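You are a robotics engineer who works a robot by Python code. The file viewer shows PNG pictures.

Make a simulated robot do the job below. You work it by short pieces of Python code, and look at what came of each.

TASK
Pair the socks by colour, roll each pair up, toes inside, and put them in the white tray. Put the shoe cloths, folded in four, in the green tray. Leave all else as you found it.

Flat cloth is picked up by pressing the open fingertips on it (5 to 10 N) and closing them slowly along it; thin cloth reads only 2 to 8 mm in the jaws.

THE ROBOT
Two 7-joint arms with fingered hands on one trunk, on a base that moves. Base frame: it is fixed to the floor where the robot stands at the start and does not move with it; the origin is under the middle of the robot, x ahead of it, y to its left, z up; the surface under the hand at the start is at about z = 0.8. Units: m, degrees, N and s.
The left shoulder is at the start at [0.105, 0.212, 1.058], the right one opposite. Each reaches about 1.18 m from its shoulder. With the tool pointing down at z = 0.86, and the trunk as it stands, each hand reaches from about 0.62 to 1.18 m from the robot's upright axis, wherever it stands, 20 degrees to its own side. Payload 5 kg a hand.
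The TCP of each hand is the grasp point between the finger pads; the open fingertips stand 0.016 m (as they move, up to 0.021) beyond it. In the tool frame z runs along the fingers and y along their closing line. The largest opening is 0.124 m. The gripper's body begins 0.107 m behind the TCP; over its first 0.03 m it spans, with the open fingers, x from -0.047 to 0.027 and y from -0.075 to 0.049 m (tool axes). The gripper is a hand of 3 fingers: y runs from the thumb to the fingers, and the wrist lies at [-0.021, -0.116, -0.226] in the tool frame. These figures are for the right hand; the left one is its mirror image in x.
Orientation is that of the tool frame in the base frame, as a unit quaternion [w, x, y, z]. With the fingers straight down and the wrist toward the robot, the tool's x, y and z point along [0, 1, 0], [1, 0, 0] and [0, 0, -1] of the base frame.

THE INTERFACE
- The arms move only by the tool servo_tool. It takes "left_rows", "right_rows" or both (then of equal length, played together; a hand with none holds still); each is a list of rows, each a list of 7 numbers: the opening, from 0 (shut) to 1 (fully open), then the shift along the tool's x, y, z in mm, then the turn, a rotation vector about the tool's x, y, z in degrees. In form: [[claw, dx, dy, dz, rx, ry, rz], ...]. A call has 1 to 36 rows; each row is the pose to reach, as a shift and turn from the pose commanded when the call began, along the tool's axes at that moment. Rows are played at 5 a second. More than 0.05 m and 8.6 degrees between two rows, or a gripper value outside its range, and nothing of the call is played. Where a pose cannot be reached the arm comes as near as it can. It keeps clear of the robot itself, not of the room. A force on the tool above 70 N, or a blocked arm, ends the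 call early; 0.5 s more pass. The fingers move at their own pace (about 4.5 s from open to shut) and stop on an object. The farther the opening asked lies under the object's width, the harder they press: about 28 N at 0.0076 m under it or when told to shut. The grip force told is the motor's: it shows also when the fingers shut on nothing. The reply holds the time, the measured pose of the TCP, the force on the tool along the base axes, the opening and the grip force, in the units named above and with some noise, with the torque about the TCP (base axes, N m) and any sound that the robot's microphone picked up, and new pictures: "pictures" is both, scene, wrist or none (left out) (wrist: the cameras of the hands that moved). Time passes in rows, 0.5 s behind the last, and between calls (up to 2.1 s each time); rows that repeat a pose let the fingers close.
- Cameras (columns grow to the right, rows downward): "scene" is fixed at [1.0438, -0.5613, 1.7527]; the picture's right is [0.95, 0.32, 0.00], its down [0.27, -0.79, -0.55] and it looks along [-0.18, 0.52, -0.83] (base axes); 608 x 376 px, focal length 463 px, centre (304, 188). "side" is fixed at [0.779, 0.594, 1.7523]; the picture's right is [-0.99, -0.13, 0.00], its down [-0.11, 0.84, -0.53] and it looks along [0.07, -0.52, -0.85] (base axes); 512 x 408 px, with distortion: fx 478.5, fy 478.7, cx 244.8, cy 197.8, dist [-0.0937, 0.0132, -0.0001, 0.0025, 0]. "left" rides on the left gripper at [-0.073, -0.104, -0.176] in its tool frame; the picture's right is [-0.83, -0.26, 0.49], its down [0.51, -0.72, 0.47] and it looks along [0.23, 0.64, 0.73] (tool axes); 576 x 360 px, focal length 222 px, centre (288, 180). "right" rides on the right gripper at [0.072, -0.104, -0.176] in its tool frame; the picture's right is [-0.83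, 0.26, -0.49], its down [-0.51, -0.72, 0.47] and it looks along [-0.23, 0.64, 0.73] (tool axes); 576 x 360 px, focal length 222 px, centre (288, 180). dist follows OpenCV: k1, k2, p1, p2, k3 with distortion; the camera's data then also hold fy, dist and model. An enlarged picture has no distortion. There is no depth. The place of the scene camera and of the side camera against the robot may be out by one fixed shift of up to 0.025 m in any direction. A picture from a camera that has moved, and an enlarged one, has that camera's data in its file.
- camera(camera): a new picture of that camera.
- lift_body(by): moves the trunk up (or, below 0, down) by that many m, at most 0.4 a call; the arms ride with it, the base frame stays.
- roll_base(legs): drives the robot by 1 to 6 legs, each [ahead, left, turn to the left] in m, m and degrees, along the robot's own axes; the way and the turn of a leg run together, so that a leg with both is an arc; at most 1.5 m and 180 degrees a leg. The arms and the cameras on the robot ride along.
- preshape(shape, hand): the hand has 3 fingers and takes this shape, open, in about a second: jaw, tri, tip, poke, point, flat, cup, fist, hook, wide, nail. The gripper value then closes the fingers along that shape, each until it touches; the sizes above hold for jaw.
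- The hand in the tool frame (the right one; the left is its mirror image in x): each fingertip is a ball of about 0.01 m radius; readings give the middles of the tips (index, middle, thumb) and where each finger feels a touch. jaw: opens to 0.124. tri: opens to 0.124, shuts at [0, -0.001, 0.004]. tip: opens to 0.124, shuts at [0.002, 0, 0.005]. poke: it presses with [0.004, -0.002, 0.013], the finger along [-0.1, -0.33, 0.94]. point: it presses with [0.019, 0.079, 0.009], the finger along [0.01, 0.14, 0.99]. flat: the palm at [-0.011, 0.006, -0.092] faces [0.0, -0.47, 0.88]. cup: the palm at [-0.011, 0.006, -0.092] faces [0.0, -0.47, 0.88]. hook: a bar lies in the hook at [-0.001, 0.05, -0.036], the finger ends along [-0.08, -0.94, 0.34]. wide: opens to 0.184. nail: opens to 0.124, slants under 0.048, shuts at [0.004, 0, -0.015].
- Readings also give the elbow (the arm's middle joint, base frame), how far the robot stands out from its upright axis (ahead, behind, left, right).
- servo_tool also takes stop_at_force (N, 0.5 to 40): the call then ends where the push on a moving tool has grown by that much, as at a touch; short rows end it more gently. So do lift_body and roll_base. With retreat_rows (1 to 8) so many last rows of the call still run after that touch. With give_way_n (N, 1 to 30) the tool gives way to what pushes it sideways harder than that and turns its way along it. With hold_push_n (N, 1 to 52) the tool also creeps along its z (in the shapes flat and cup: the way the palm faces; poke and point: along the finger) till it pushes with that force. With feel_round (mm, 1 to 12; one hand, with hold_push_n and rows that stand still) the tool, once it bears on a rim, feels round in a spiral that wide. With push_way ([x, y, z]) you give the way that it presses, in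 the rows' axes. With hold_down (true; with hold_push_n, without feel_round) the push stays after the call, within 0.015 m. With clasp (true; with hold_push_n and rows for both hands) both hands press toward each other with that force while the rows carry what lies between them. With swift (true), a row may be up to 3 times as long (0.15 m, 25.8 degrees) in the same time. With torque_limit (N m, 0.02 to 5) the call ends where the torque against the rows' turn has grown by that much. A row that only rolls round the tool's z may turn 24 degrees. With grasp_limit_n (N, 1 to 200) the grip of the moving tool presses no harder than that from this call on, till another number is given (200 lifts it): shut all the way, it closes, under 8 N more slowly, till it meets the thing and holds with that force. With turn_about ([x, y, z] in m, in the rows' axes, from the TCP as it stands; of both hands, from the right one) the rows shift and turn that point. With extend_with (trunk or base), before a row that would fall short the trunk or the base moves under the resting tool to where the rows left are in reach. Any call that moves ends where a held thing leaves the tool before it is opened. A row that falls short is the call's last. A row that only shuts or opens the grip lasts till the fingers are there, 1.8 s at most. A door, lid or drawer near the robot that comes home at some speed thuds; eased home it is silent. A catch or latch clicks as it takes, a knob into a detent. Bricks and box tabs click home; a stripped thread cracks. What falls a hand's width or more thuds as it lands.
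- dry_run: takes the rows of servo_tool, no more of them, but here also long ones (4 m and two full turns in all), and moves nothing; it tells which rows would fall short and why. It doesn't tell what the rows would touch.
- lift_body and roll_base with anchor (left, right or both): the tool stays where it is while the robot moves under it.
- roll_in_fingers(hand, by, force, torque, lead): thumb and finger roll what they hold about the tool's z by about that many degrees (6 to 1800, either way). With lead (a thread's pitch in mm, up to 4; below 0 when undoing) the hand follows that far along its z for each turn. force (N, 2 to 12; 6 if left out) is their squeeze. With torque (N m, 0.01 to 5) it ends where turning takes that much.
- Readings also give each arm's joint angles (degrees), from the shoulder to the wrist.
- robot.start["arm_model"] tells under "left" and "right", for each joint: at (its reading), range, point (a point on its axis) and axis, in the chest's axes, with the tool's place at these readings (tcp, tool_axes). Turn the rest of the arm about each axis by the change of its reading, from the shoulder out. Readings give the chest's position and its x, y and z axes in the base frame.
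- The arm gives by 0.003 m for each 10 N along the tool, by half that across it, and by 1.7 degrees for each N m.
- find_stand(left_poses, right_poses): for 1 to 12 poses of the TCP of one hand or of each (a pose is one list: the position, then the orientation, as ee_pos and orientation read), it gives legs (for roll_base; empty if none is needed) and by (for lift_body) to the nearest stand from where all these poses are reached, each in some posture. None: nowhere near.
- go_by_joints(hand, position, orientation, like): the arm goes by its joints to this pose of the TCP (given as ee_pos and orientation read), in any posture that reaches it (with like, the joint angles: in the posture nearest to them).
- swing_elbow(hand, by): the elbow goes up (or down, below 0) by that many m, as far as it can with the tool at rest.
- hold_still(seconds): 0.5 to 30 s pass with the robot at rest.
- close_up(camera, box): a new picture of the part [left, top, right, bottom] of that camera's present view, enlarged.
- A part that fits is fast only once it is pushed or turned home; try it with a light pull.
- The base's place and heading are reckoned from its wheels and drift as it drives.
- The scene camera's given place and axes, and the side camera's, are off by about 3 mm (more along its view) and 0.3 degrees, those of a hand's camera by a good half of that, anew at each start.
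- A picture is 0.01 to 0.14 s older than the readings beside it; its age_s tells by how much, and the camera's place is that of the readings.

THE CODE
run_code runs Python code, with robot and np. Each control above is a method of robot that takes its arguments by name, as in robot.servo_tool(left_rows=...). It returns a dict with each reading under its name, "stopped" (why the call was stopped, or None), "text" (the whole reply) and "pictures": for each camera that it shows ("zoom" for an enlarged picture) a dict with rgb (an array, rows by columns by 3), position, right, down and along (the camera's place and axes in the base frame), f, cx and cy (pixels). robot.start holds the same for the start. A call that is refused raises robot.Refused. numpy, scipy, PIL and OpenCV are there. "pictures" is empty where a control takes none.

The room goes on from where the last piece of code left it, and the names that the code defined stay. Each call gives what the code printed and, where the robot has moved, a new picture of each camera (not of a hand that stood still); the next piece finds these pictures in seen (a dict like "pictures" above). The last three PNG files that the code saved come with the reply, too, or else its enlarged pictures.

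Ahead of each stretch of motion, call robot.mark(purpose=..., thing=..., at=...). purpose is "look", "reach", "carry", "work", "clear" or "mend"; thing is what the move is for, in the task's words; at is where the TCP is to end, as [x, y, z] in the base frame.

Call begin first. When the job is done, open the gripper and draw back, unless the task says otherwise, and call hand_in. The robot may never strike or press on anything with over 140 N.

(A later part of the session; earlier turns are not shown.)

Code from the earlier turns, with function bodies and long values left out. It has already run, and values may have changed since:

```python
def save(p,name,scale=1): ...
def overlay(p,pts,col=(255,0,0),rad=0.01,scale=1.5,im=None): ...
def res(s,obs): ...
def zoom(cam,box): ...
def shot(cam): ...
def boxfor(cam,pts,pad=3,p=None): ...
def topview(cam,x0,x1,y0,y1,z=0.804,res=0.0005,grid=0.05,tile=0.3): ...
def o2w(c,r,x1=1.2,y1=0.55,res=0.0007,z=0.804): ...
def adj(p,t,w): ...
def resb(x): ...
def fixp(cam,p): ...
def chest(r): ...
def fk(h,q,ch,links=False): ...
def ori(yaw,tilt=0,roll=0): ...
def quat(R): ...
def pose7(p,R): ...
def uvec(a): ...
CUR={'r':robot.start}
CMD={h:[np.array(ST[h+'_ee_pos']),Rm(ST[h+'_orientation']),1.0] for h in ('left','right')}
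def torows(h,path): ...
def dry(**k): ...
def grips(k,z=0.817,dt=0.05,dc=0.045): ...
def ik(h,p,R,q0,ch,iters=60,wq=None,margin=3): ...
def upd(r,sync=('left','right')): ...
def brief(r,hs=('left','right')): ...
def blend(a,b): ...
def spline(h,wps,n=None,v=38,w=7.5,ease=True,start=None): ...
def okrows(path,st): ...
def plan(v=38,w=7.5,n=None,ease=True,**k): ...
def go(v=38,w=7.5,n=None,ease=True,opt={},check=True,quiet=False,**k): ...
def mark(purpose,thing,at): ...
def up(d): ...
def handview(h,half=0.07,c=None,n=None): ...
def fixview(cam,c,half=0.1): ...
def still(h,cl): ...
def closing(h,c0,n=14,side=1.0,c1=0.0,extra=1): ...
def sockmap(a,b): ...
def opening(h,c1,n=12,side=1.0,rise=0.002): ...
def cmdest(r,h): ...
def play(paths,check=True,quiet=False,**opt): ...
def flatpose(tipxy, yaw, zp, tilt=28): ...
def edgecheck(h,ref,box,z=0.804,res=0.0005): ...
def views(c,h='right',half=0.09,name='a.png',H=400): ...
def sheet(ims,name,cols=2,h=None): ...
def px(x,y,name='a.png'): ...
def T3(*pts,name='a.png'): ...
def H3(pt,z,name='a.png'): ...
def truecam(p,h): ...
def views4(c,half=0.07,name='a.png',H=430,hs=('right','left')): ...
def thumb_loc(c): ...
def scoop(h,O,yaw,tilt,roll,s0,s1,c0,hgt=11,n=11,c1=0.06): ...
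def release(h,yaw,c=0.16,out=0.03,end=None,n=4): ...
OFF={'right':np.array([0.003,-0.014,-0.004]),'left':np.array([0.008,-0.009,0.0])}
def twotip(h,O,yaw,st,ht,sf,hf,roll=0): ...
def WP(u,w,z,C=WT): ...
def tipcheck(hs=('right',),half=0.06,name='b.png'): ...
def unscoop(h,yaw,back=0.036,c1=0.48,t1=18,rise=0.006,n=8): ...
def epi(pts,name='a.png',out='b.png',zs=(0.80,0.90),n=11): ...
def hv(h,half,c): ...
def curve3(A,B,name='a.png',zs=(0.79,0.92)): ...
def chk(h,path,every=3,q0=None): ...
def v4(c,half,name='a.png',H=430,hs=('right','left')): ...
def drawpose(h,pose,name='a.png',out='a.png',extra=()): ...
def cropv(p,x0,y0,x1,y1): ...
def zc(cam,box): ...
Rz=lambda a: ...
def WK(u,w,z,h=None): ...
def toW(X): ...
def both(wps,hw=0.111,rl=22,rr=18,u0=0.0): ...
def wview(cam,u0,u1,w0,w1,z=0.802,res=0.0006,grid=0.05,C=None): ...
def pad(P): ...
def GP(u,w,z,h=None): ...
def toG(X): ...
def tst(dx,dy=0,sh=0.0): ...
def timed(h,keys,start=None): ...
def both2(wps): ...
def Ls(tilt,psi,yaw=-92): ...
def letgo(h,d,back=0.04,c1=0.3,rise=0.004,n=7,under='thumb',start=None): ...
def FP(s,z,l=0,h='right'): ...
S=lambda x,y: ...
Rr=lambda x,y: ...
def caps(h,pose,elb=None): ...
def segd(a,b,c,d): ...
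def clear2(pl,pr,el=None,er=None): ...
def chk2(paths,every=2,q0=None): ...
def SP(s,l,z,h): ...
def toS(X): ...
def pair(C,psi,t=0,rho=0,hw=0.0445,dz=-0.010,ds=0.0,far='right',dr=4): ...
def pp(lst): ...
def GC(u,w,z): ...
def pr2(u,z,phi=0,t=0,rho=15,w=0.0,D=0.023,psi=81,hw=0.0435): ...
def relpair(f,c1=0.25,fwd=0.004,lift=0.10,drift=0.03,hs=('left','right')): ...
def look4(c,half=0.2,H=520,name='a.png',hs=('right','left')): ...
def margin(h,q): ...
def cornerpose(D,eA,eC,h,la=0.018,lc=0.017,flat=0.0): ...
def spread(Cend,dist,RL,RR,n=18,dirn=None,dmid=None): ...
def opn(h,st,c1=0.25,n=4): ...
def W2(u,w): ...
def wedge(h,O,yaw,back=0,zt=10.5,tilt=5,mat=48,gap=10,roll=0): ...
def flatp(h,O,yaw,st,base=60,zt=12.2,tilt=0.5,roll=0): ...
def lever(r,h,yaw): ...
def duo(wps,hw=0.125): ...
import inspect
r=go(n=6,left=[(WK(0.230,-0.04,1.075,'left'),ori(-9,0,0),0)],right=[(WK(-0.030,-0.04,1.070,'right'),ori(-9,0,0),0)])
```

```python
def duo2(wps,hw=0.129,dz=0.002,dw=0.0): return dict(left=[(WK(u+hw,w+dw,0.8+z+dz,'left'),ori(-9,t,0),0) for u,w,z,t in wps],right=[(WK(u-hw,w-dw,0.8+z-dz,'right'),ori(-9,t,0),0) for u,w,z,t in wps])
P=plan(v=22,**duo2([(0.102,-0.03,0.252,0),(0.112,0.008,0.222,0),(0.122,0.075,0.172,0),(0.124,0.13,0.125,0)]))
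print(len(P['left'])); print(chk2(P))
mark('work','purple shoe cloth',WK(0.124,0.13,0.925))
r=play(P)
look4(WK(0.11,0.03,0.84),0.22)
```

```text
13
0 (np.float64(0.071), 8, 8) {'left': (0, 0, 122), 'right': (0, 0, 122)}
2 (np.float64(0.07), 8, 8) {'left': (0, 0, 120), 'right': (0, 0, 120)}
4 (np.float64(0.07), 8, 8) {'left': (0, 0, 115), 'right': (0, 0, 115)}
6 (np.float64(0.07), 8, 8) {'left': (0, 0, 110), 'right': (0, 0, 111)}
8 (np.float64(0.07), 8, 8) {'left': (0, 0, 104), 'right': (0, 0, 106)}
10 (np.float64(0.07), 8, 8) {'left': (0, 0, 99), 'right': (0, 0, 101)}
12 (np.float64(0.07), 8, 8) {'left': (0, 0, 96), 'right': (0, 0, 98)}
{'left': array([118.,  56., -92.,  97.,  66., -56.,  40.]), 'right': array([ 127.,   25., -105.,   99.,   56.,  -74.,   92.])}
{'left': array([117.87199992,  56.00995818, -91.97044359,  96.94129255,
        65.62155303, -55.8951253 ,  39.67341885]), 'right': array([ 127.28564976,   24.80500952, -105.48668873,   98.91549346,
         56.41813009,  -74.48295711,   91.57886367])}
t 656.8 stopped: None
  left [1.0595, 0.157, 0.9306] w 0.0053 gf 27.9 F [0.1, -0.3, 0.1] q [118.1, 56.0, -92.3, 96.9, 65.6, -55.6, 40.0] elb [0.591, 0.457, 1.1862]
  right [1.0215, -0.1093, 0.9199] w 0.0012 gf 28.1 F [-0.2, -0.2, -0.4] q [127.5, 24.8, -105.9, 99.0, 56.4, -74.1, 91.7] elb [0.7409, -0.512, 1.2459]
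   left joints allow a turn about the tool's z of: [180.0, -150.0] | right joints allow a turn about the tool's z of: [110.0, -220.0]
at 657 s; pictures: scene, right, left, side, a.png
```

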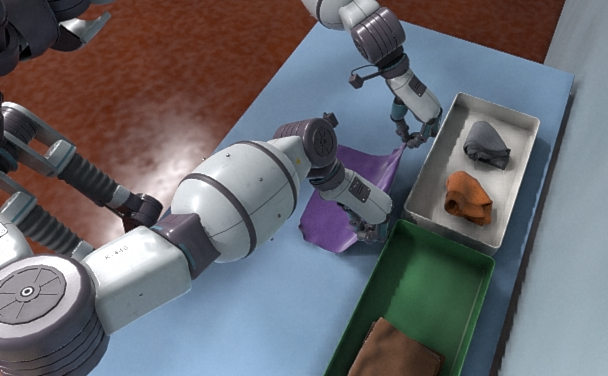

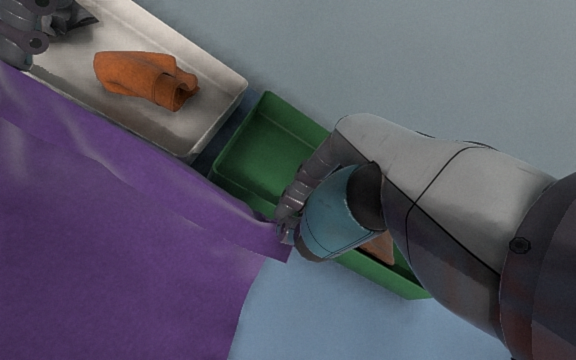

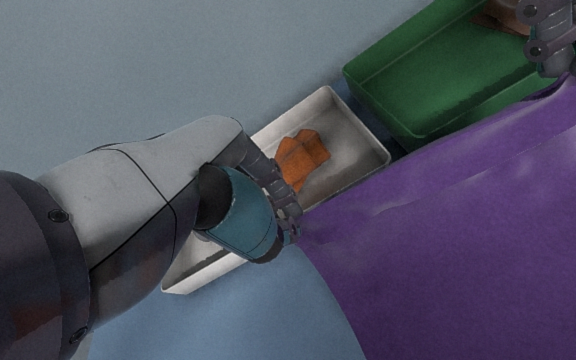

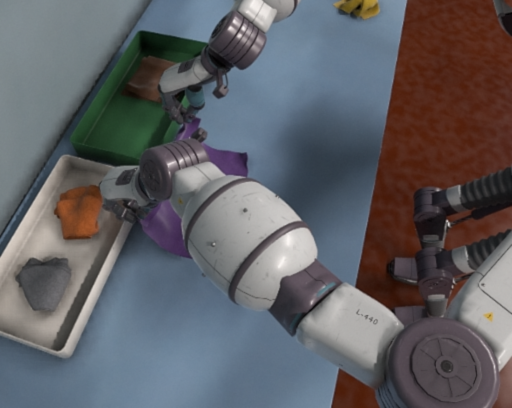

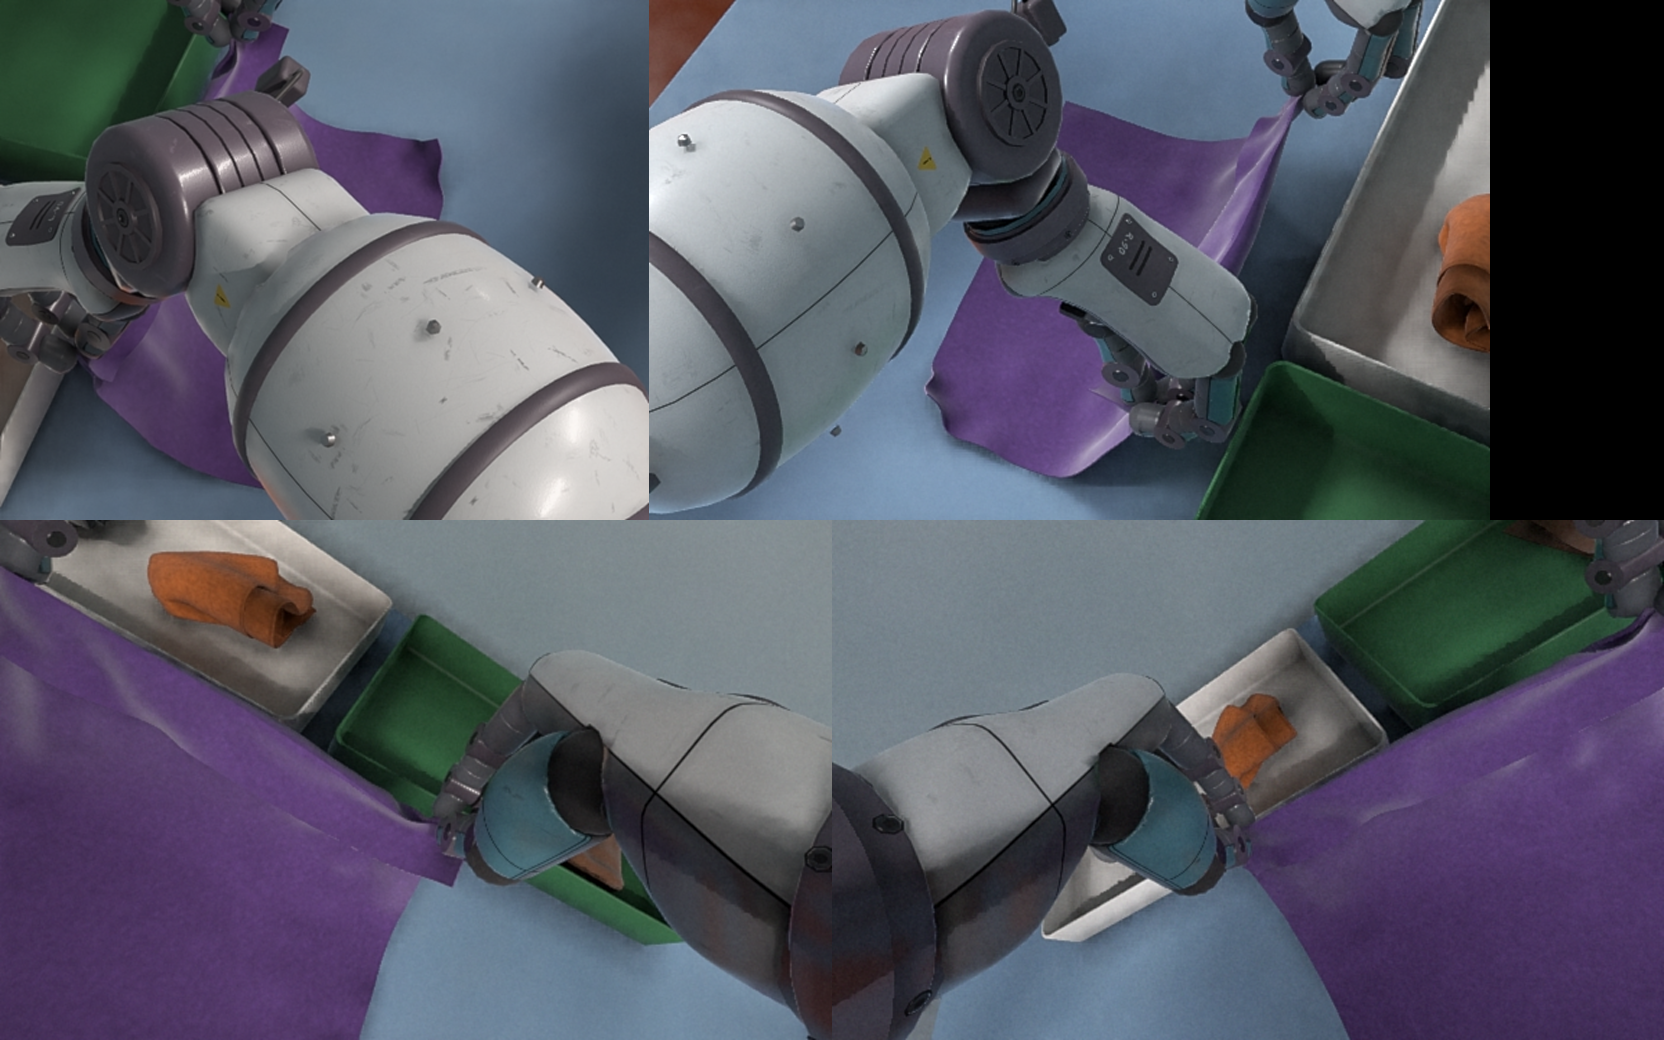

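```python
print(T3((439,139),(925,388)),toW(T3((439,139),(925,388))[0]))
print(toW(H3((1067,101),0.803)))
ims=[wview(c,-0.08,0.32,-0.12,0.16,res=0.0005) for c in ('scene','side')]
sheet(ims,'b.png')
```

```text
(array([ 0.8805, -0.1036,  0.8319]), array([0.0008, 0.0008])) [-18.8 -12.8  31.9]
[262.2 -42.2   3. ]
at 657 s; pictures: b.png
```

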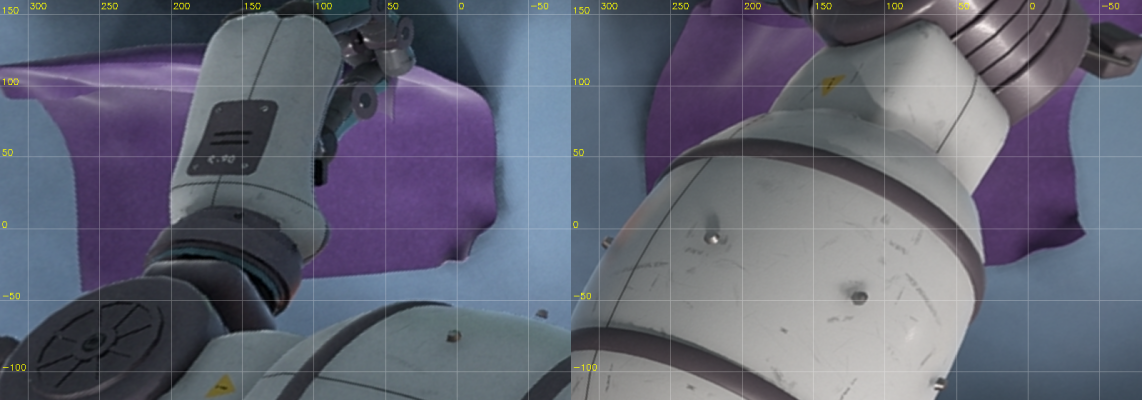

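```python
V=[fixview(c,WK(-0.005,0.0,0.81),0.06) for c in ('scene','side')]
sheet(V,'a.png',h=700)
```

```text
at 657 s; pictures: none, as the robot has not moved
```

View /tmp/a.png

```text
The path /tmp/a.png does not exist. Please provide a valid path.
```

```python
import os
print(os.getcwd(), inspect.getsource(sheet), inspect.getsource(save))
sheet(V,'c.png',h=700)
```

```text
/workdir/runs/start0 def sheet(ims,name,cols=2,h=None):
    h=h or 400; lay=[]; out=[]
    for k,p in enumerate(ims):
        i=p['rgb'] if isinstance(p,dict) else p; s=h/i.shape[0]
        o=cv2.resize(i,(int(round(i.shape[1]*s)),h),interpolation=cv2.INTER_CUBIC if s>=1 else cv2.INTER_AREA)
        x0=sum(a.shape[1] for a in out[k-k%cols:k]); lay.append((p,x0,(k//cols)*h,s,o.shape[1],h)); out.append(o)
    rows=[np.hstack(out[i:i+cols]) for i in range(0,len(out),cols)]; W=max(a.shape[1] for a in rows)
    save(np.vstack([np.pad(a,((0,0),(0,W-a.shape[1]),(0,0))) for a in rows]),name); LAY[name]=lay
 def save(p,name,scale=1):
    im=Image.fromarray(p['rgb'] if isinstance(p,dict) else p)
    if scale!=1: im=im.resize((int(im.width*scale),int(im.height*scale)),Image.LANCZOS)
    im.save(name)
at 657 s; pictures: none, as the robot has not moved
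```

View /workdir/runs/start0/c.png

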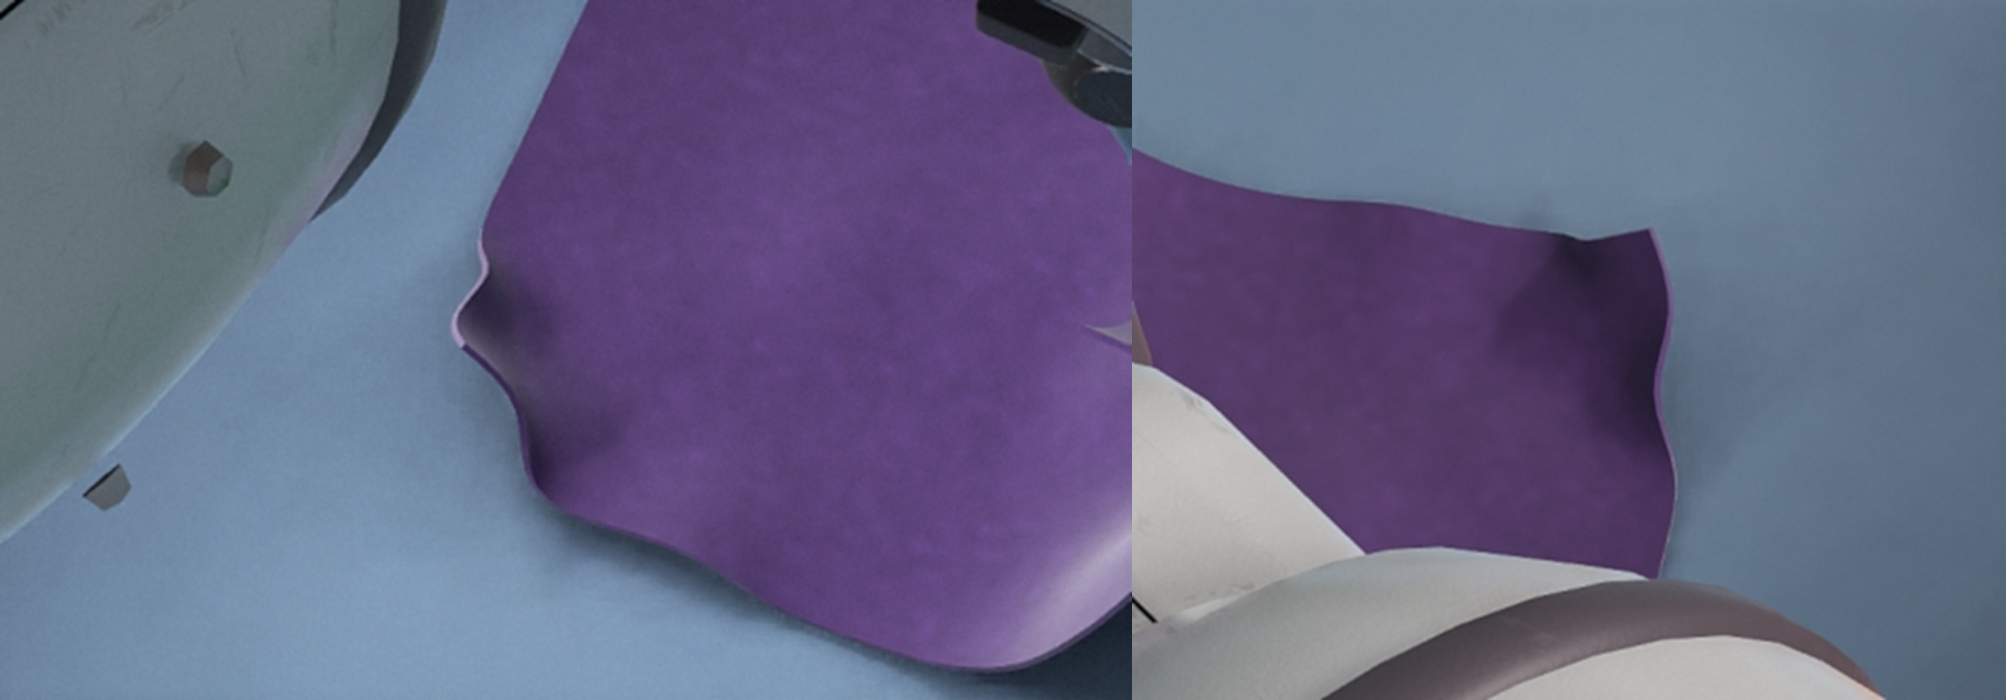

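```python
look4(WK(0.25,0.11,0.91),0.08,H=500)
```

```text
at 657 s; pictures: a.png
```

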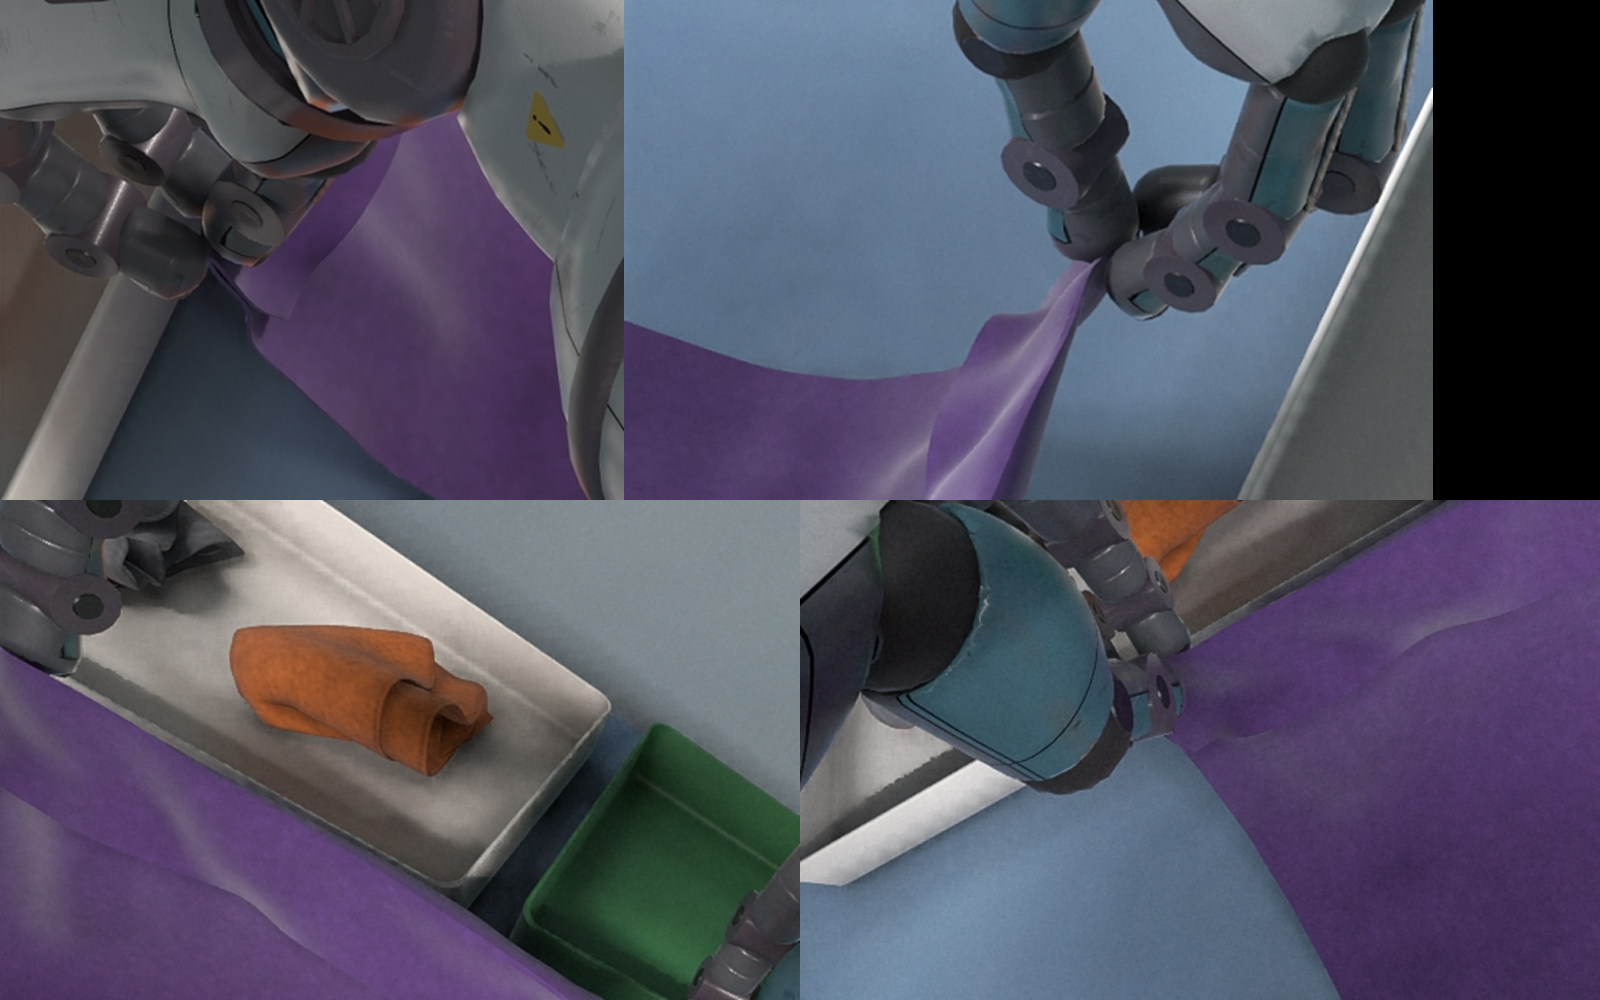

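```python
for pts in [((293,317),(1192,752)),((293,317),(1040,310)),((293,317),(990,318)),((1192,752),(1040,310)),((1192,752),(990,318)),((210,255),(1105,258))]:
    X,e=T3(*pts); print(pts,X,e,toW(X))
print(toW(CMD['left'][0]-OFF['left']),toW(CMD['right'][0]-OFF['right']))
```

```text
((293, 317), (1192, 752)) [1.0517 0.1521 0.8892] [0.0019 0.0019] [260.1 117.2  89.2]
((293, 317), (1040, 310)) [1.0504 0.1494 0.8825] [0.0013 0.0013] [257.2 116.4  82.5]
((293, 317), (990, 318)) [1.0447 0.1471 0.88  ] [0.0077 0.0077] [254.  111.1  80. ]
((1192, 752), (1040, 310)) [1.0518 0.15   0.886 ] [0.004 0.004] [258.  117.7  86. ]
((1192, 752), (990, 318)) [1.0437 0.1438 0.8923] [0.0098 0.0098] [250.6 110.6  92.3]
((210, 255), (1105, 258)) [1.0653 0.1484 0.9109] [0.0038 0.0038] [258.5 131.3 110.9]
[253.9 130.1 127.6] [ -5.5 129.8 122.9]
at 657 s; pictures: none, as the robot has not moved
```

```python
def duo3(wps,hw=0.129,dz=0.001):
    return dict(left=[(WK(u+hw,w+dw,0.8+z+dz,'left'),ori(-9,t,0),0) for u,w,z,t,dw in wps],right=[(WK(u-hw,w-dw,0.8+z-dz,'right'),ori(-9,t,0),0) for u,w,z,t,dw in wps])
P=plan(v=16,w=4,**duo3([(0.121,0.085,0.115,-6,-0.003),(0.119,0.04,0.092,-13,-0.006),(0.117,0.010,0.066,-18,-0.009)]))
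print(len(P['left'])); chk2(P,every=3)
print(ori(-9,-18,0)[:,2])
```

```text
12
0 (np.float64(0.071), 8, 8) {'left': (0, 0, 97), 'right': (0, 0, 99)}
3 (np.float64(0.07), 8, 8) {'left': (0, 0, 100), 'right': (0, 0, 101)}
6 (np.float64(0.07), 8, 8) {'left': (0, 0, 103), 'right': (0, 0, 103)}
9 (np.float64(0.071), 8, 8) {'left': (0, 0, 105), 'right': (0, 0, 104)}
11 (np.float64(0.071), 8, 8) {'left': (0, 0, 105), 'right': (0, 0, 104)}
{'left': array([117.,  61., -96., 105.,  74., -67.,  39.]), 'right': array([ 123.,   26., -104.,  104.,   70.,  -76.,   91.])}
[-0.30521248  0.04834091 -0.95105652]
at 657 s; pictures: none, as the robot has not moved
```

```python
mark('work','purple shoe cloth',WK(0.117,0.010,0.866))
r=play(P)
look4(WK(0.11,0.0,0.83),0.2,H=500)
```

```text
t 660.0 stopped: None
  left [0.9308, 0.1682, 0.869] w 0.0053 gf 27.7 F [-0.1, -0.4, 0.4] q [117.4, 60.7, -96.0, 105.6, 74.2, -67.0, 39.5] elb [0.5599, 0.4801, 1.1811]
  right [0.9112, -0.0985, 0.8615] w 0.0012 gf 28.6 F [0.0, -0.4, -0.2] q [122.9, 26.5, -103.9, 104.2, 69.6, -76.9, 90.9] elb [0.739, -0.525, 1.21]
   left joints allow a turn about the tool's z of: [190.0, -150.0] | right joints allow a turn about the tool's z of: [120.0, -230.0]
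at 660 s; pictures: scene, right, left, side, a.png
```

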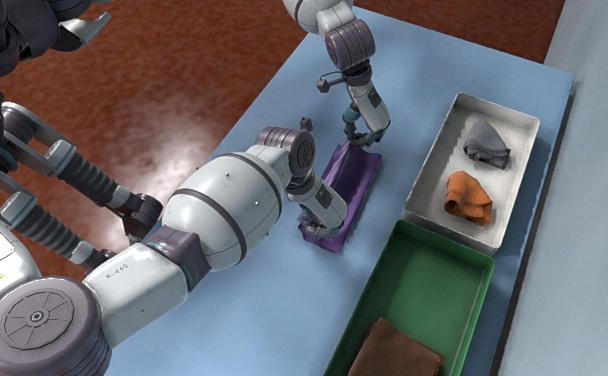

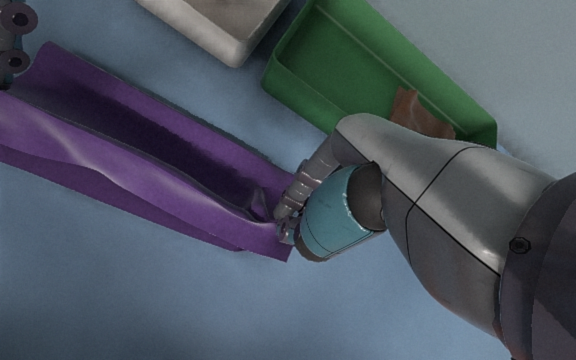

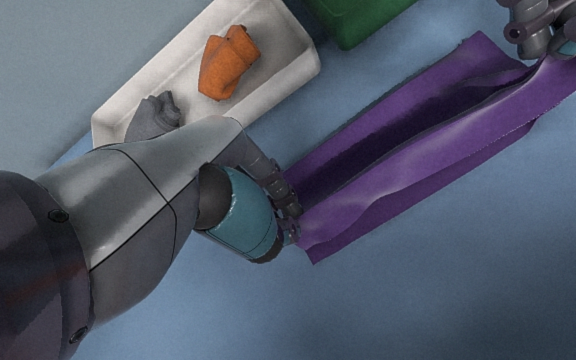

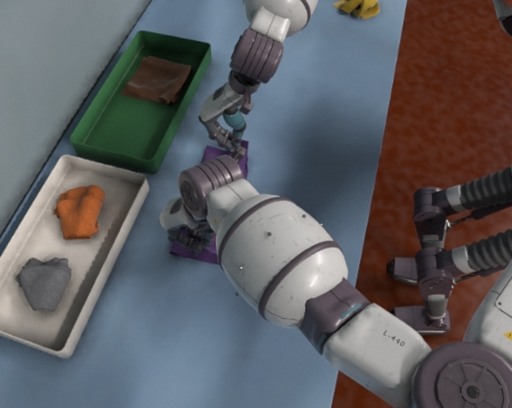

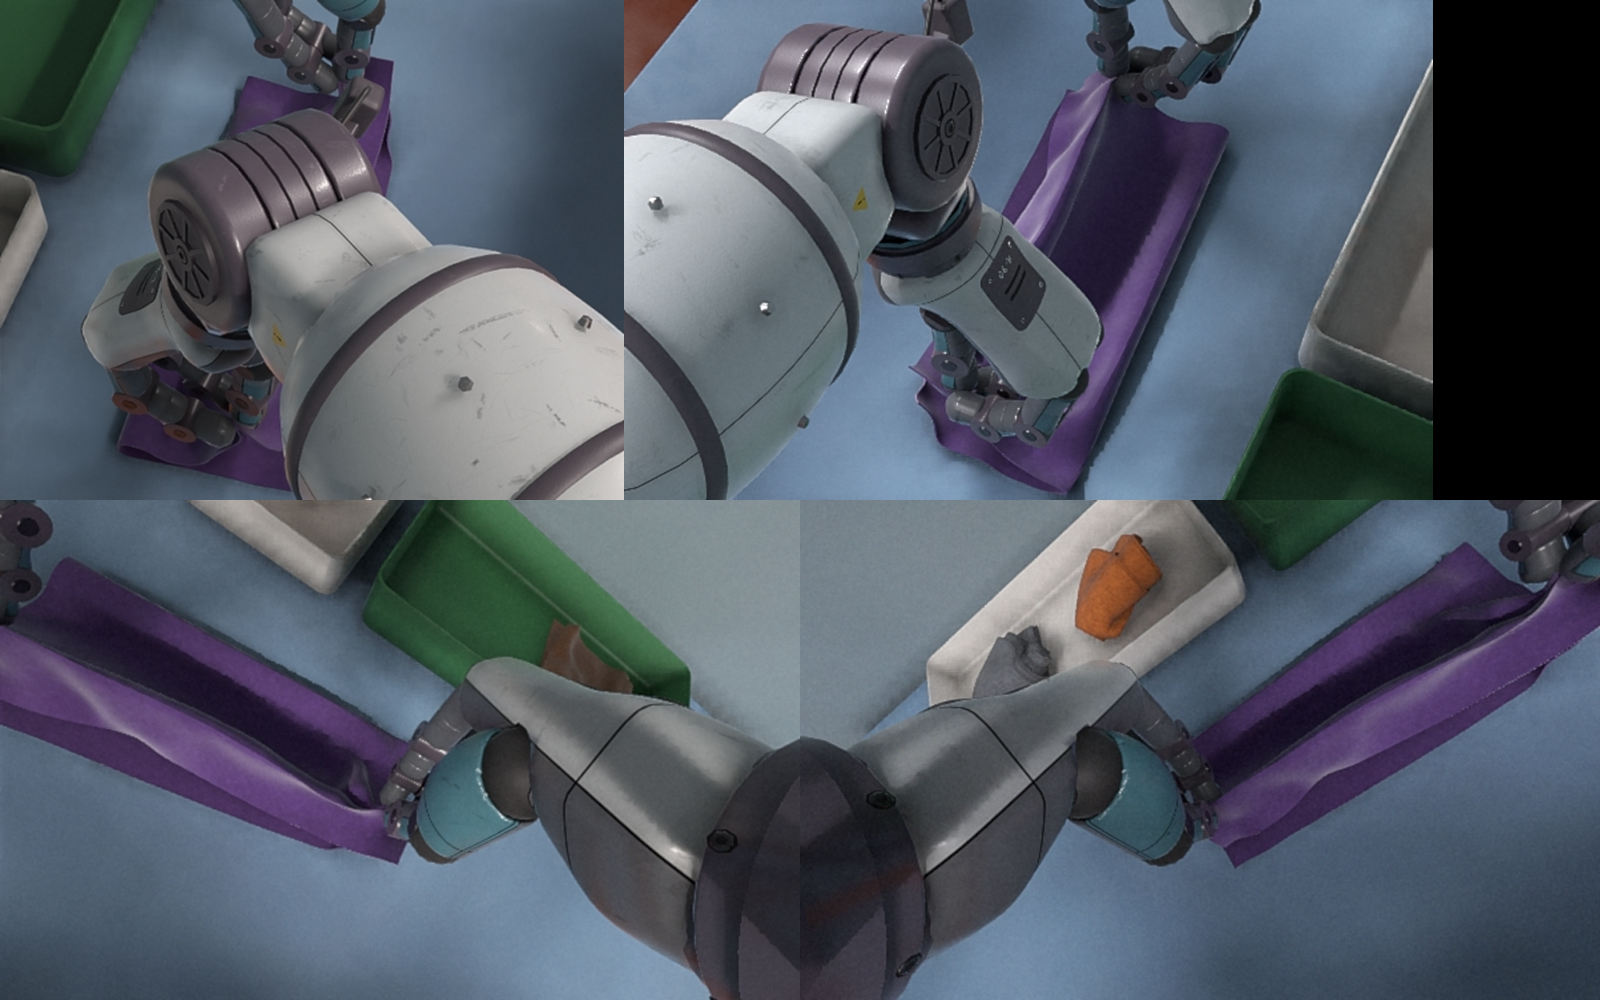

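```python
for nm,pts in [('TR',((392,60),(910,367),(400,864))),('TL',((1066,90),(1228,848))),('loopL',((1228,130),(65,558),(119,447))),('loopR',((1068,492),(245,77),(1468,542)))]:
    X,e=T3(*pts); print(nm,e,toW(X))
print('BL',toW(H3((1238,868),0.803)))
print('edge L cam',toW(H3((1400,765),0.803)),toW(H3((1520,693),0.803)),'R cam',toW(H3((10,728),0.803)),toW(H3((200,808),0.803)),toW(H3((315,846),0.803)))
print('flap',[toW(T3(a,b)[0]) for a,b in [((1040,170),(100,728))]])
print(toW(CMD['left'][0]-OFF['left']),toW(CMD['right'][0]-OFF['right']))
```

```text
TR [0.0004 0.0017 0.0021] [-22.1 -13.4  71.7]
TL [0.0071 0.0071] [242.5 -29.3  34.5]
loopL [0.0003 0.0004 0.0002] [270.9  73.7  14. ]
loopR [0.0028 0.0001 0.0028] [-23.7  94.4  11.9]
BL [257.  -38.9   3. ]
edge L cam [109.8 -24.4   3. ] [ 22.2 -18.    3. ] R cam [223.7 -37.9   3. ] [107.6 -33.1   3. ] [ 22.  -22.6   3. ]
flap [array([168.1, -18. ,  38.1])]
[245.2   1.3  66. ] [-11.7  19.2  64.5]
at 660 s; pictures: none, as the robot has not moved
```

```python
P1=plan(v=20,w=4,**duo3([(0.118,0.048,0.106,-16,-0.009),(0.121,0.090,0.114,-12,-0.009),(0.123,0.114,0.102,-12,-0.009)]))
mark('mend','purple shoe cloth',WK(0.123,0.114,0.902))
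r=play(P1)
P2=plan(v=16,w=4,**duo3([(0.121,0.079,0.075,-16,-0.009),(0.120,0.047,0.051,-18,-0.009),(0.119,0.018,0.029,-18,-0.009)]))
mark('work','purple shoe cloth',WK(0.119,0.018,0.829))
r=play(P2,stop_at_force=None) if False else play(P2)
look4(WK(0.11,0.02,0.82),0.2,H=500)
```

```text
t 662.3 stopped: None
  left [1.0339, 0.1595, 0.9066] w 0.0053 gf 27.6 F [-0.3, -0.6, 0.0] q [118.7, 53.2, -94.2, 92.6, 75.0, -63.8, 34.5] elb [0.61, 0.442, 1.1909]
  right [1.0144, -0.1088, 0.8986] w 0.0012 gf 27.9 F [-0.1, -0.2, -0.4] q [124.7, 23.9, -103.4, 92.2, 68.5, -73.7, 82.3] elb [0.7449, -0.505, 1.2299]
   left joints allow a turn about the tool's z of: [130.0, -170.0] | right joints allow a turn about the tool's z of: [130.0, -170.0]
t 664.9 stopped: None
  left [0.9392, 0.1693, 0.8325] w 0.0053 gf 27.5 F [0.3, -0.6, 0.6] q [114.9, 59.3, -97.1, 103.0, 72.8, -64.1, 39.1] elb [0.568, 0.4739, 1.168]
  right [0.9195, -0.0985, 0.8246] w 0.0012 gf 27.6 F [-0.4, -0.2, -0.5] q [120.7, 25.6, -105.8, 101.8, 67.4, -74.2, 90.8] elb [0.7421, -0.5179, 1.193]
   left joints allow a turn about the tool's z of: [190.0, -150.0] | right joints allow a turn about the tool's z of: [110.0, -220.0]
at 666 s; pictures: scene, right, left, side, a.png
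```

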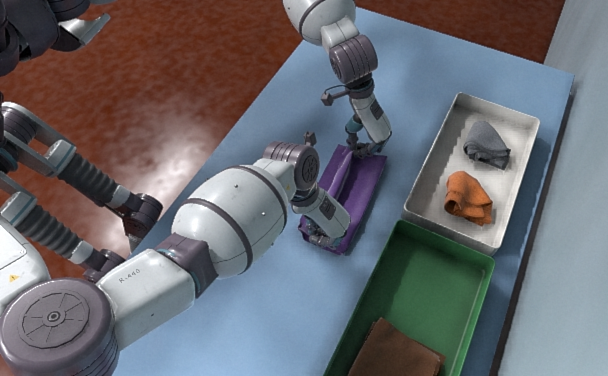

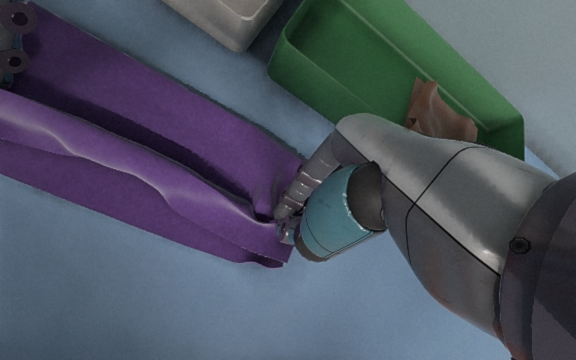

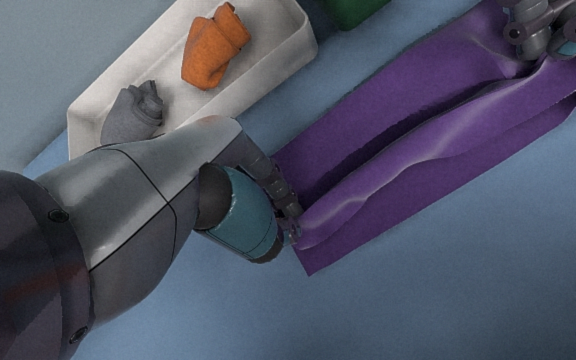

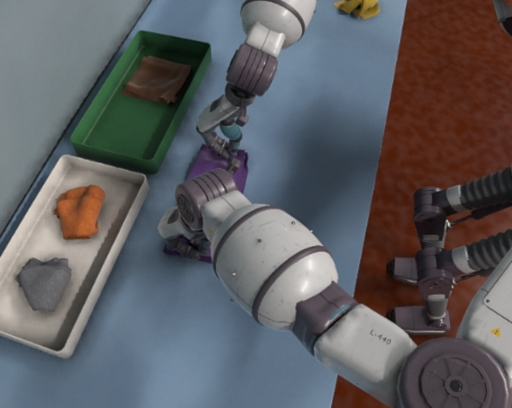

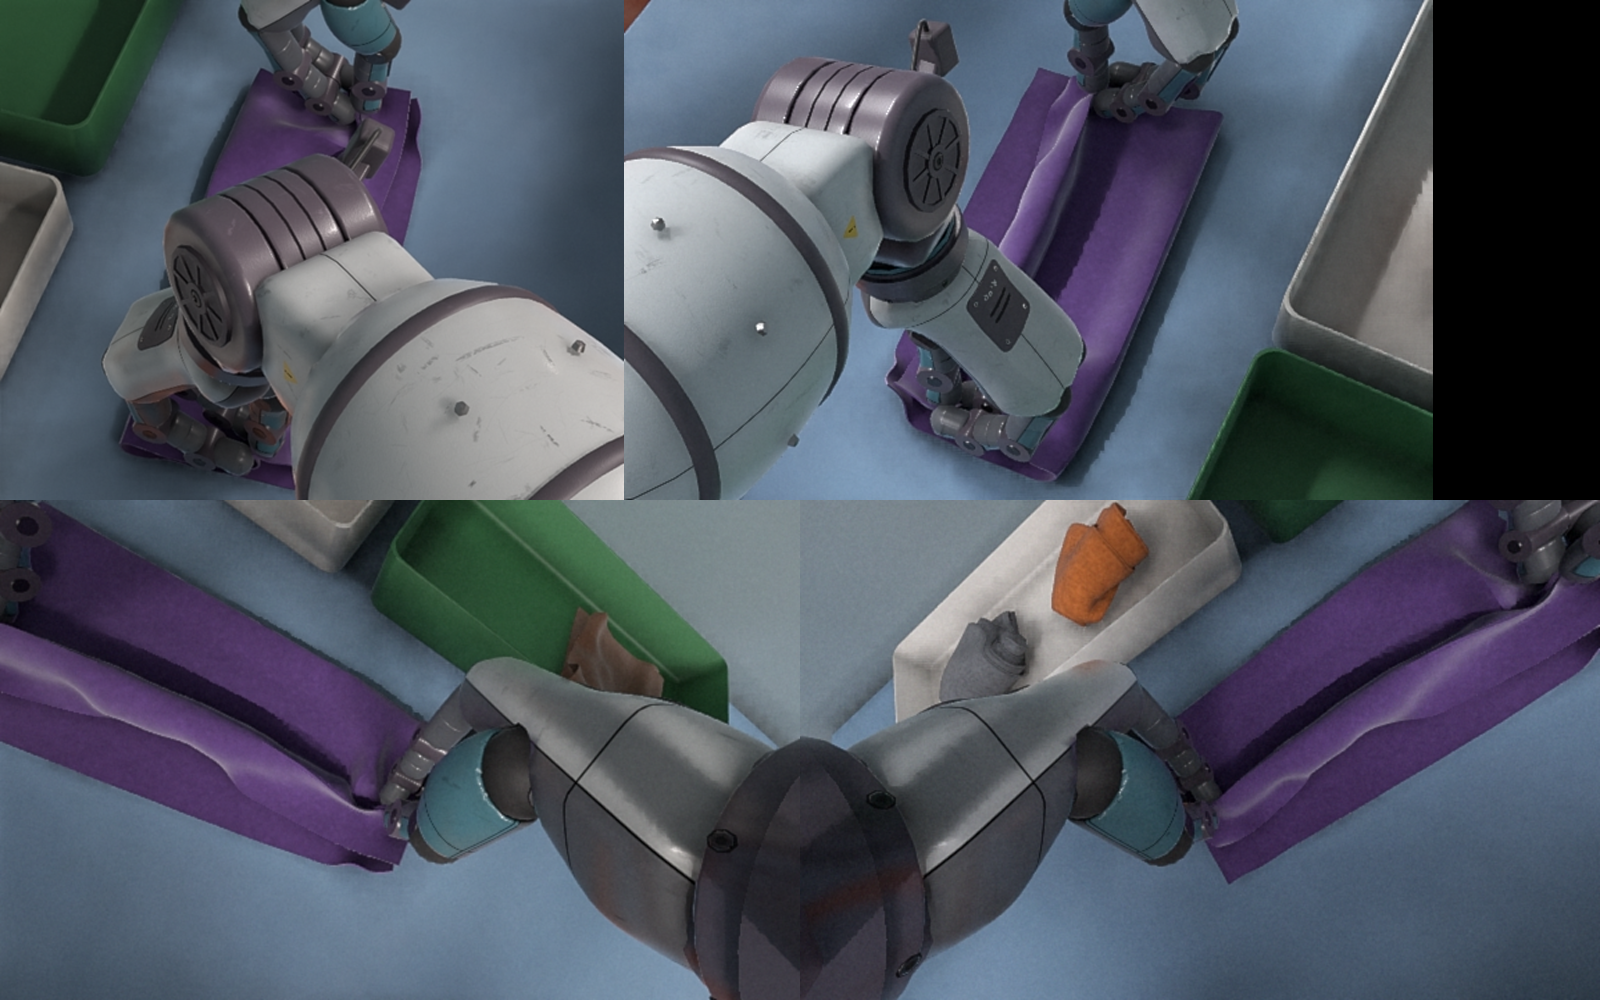

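```python
ims=[wview(c,-0.06,0.30,-0.07,0.14,res=0.0004,z=0.805) for c in ('scene','side','right','left')]
sheet(ims,'b.png',h=500)
print(toW(T3((1222,113),(121,443))[0]),toW(T3((1058,480),(258,70))[0]))
```

```text
[272.4  88.3  16.8] [-24.6 104.5  12.9]
at 668 s; pictures: b.png
```

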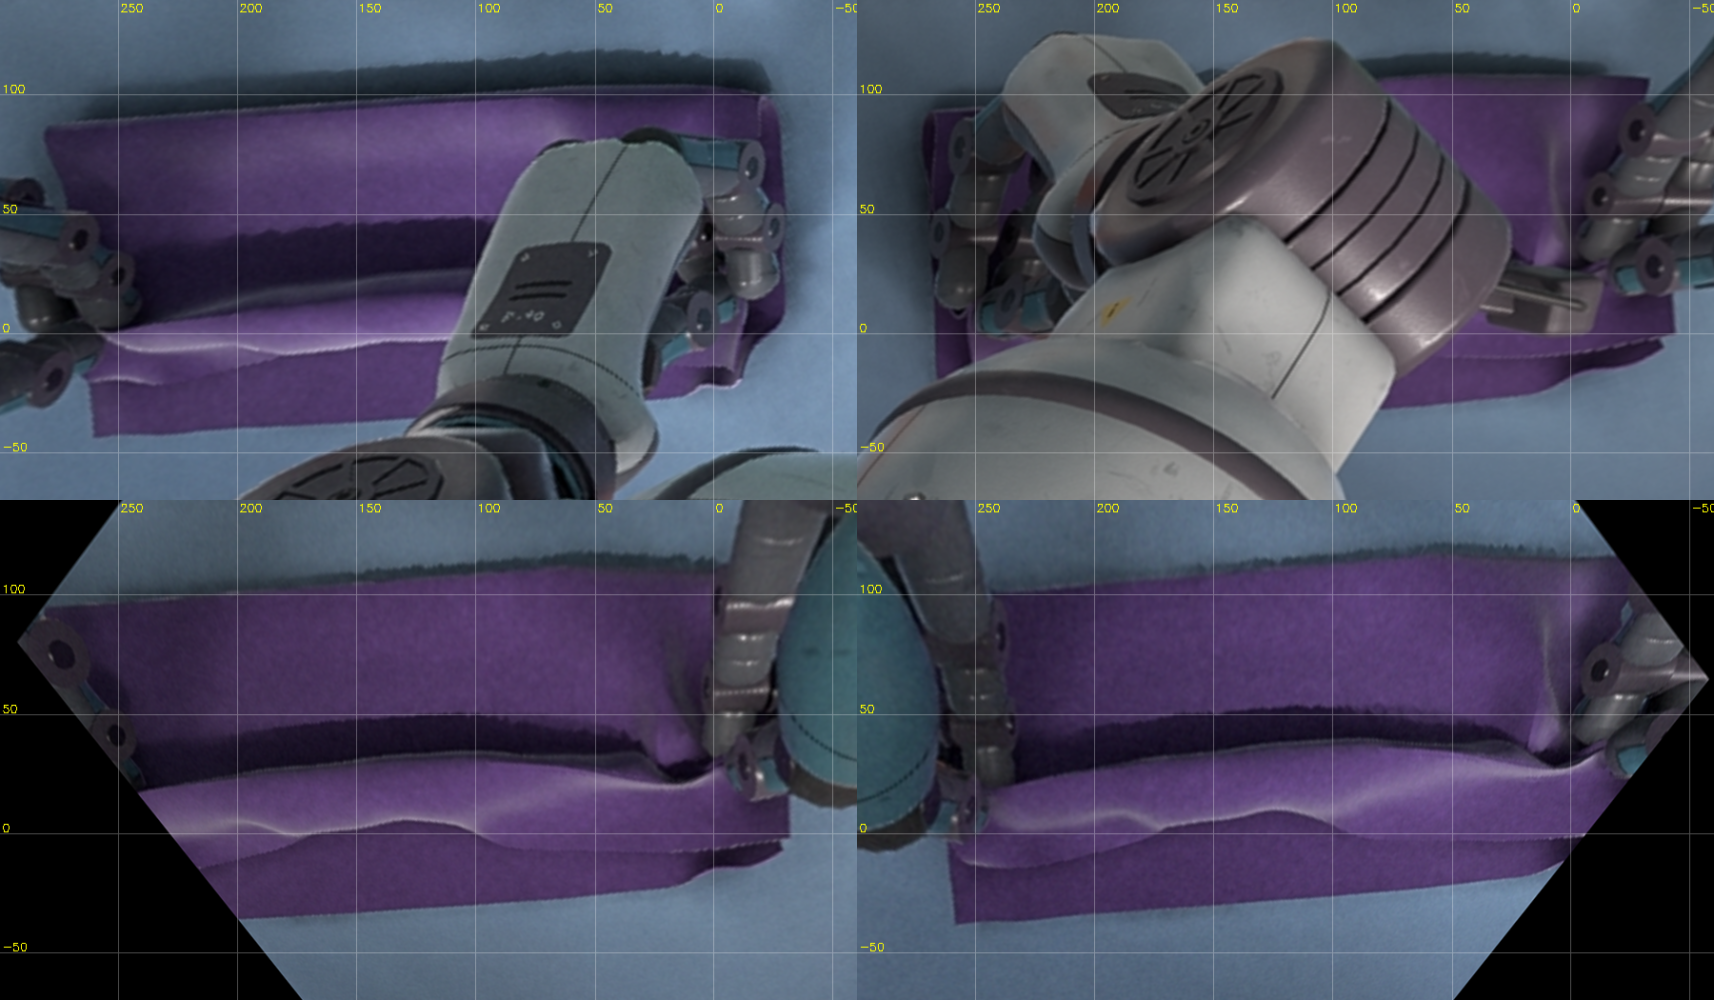

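```python
mark('mend','purple shoe cloth',WK(0.119,0.038,0.849))
r=play(plan(n=6,**duo3([(0.119,0.038,0.050,-24,-0.009)],hw=0.123)))
look4(WK(0.11,0.02,0.82),0.2,H=500)
```

```text
t 670.4 stopped: None
  left [0.9576, 0.1606, 0.8542] w 0.0053 gf 27.7 F [-0.3, -0.6, 0.2] q [116.5, 54.8, -95.9, 96.7, 79.3, -70.4, 35.1] elb [0.5989, 0.4511, 1.175]
  right [0.9398, -0.0947, 0.8466] w 0.0012 gf 28.0 F [-0.1, 0.1, -0.3] q [120.8, 24.4, -102.8, 95.1, 76.1, -75.5, 82.8] elb [0.7462, -0.508, 1.195]
   left joints allow a turn about the tool's z of: [130.0, -150.0] | right joints allow a turn about the tool's z of: [130.0, -170.0]
at 670 s; pictures: scene, right, left, side, a.png
```

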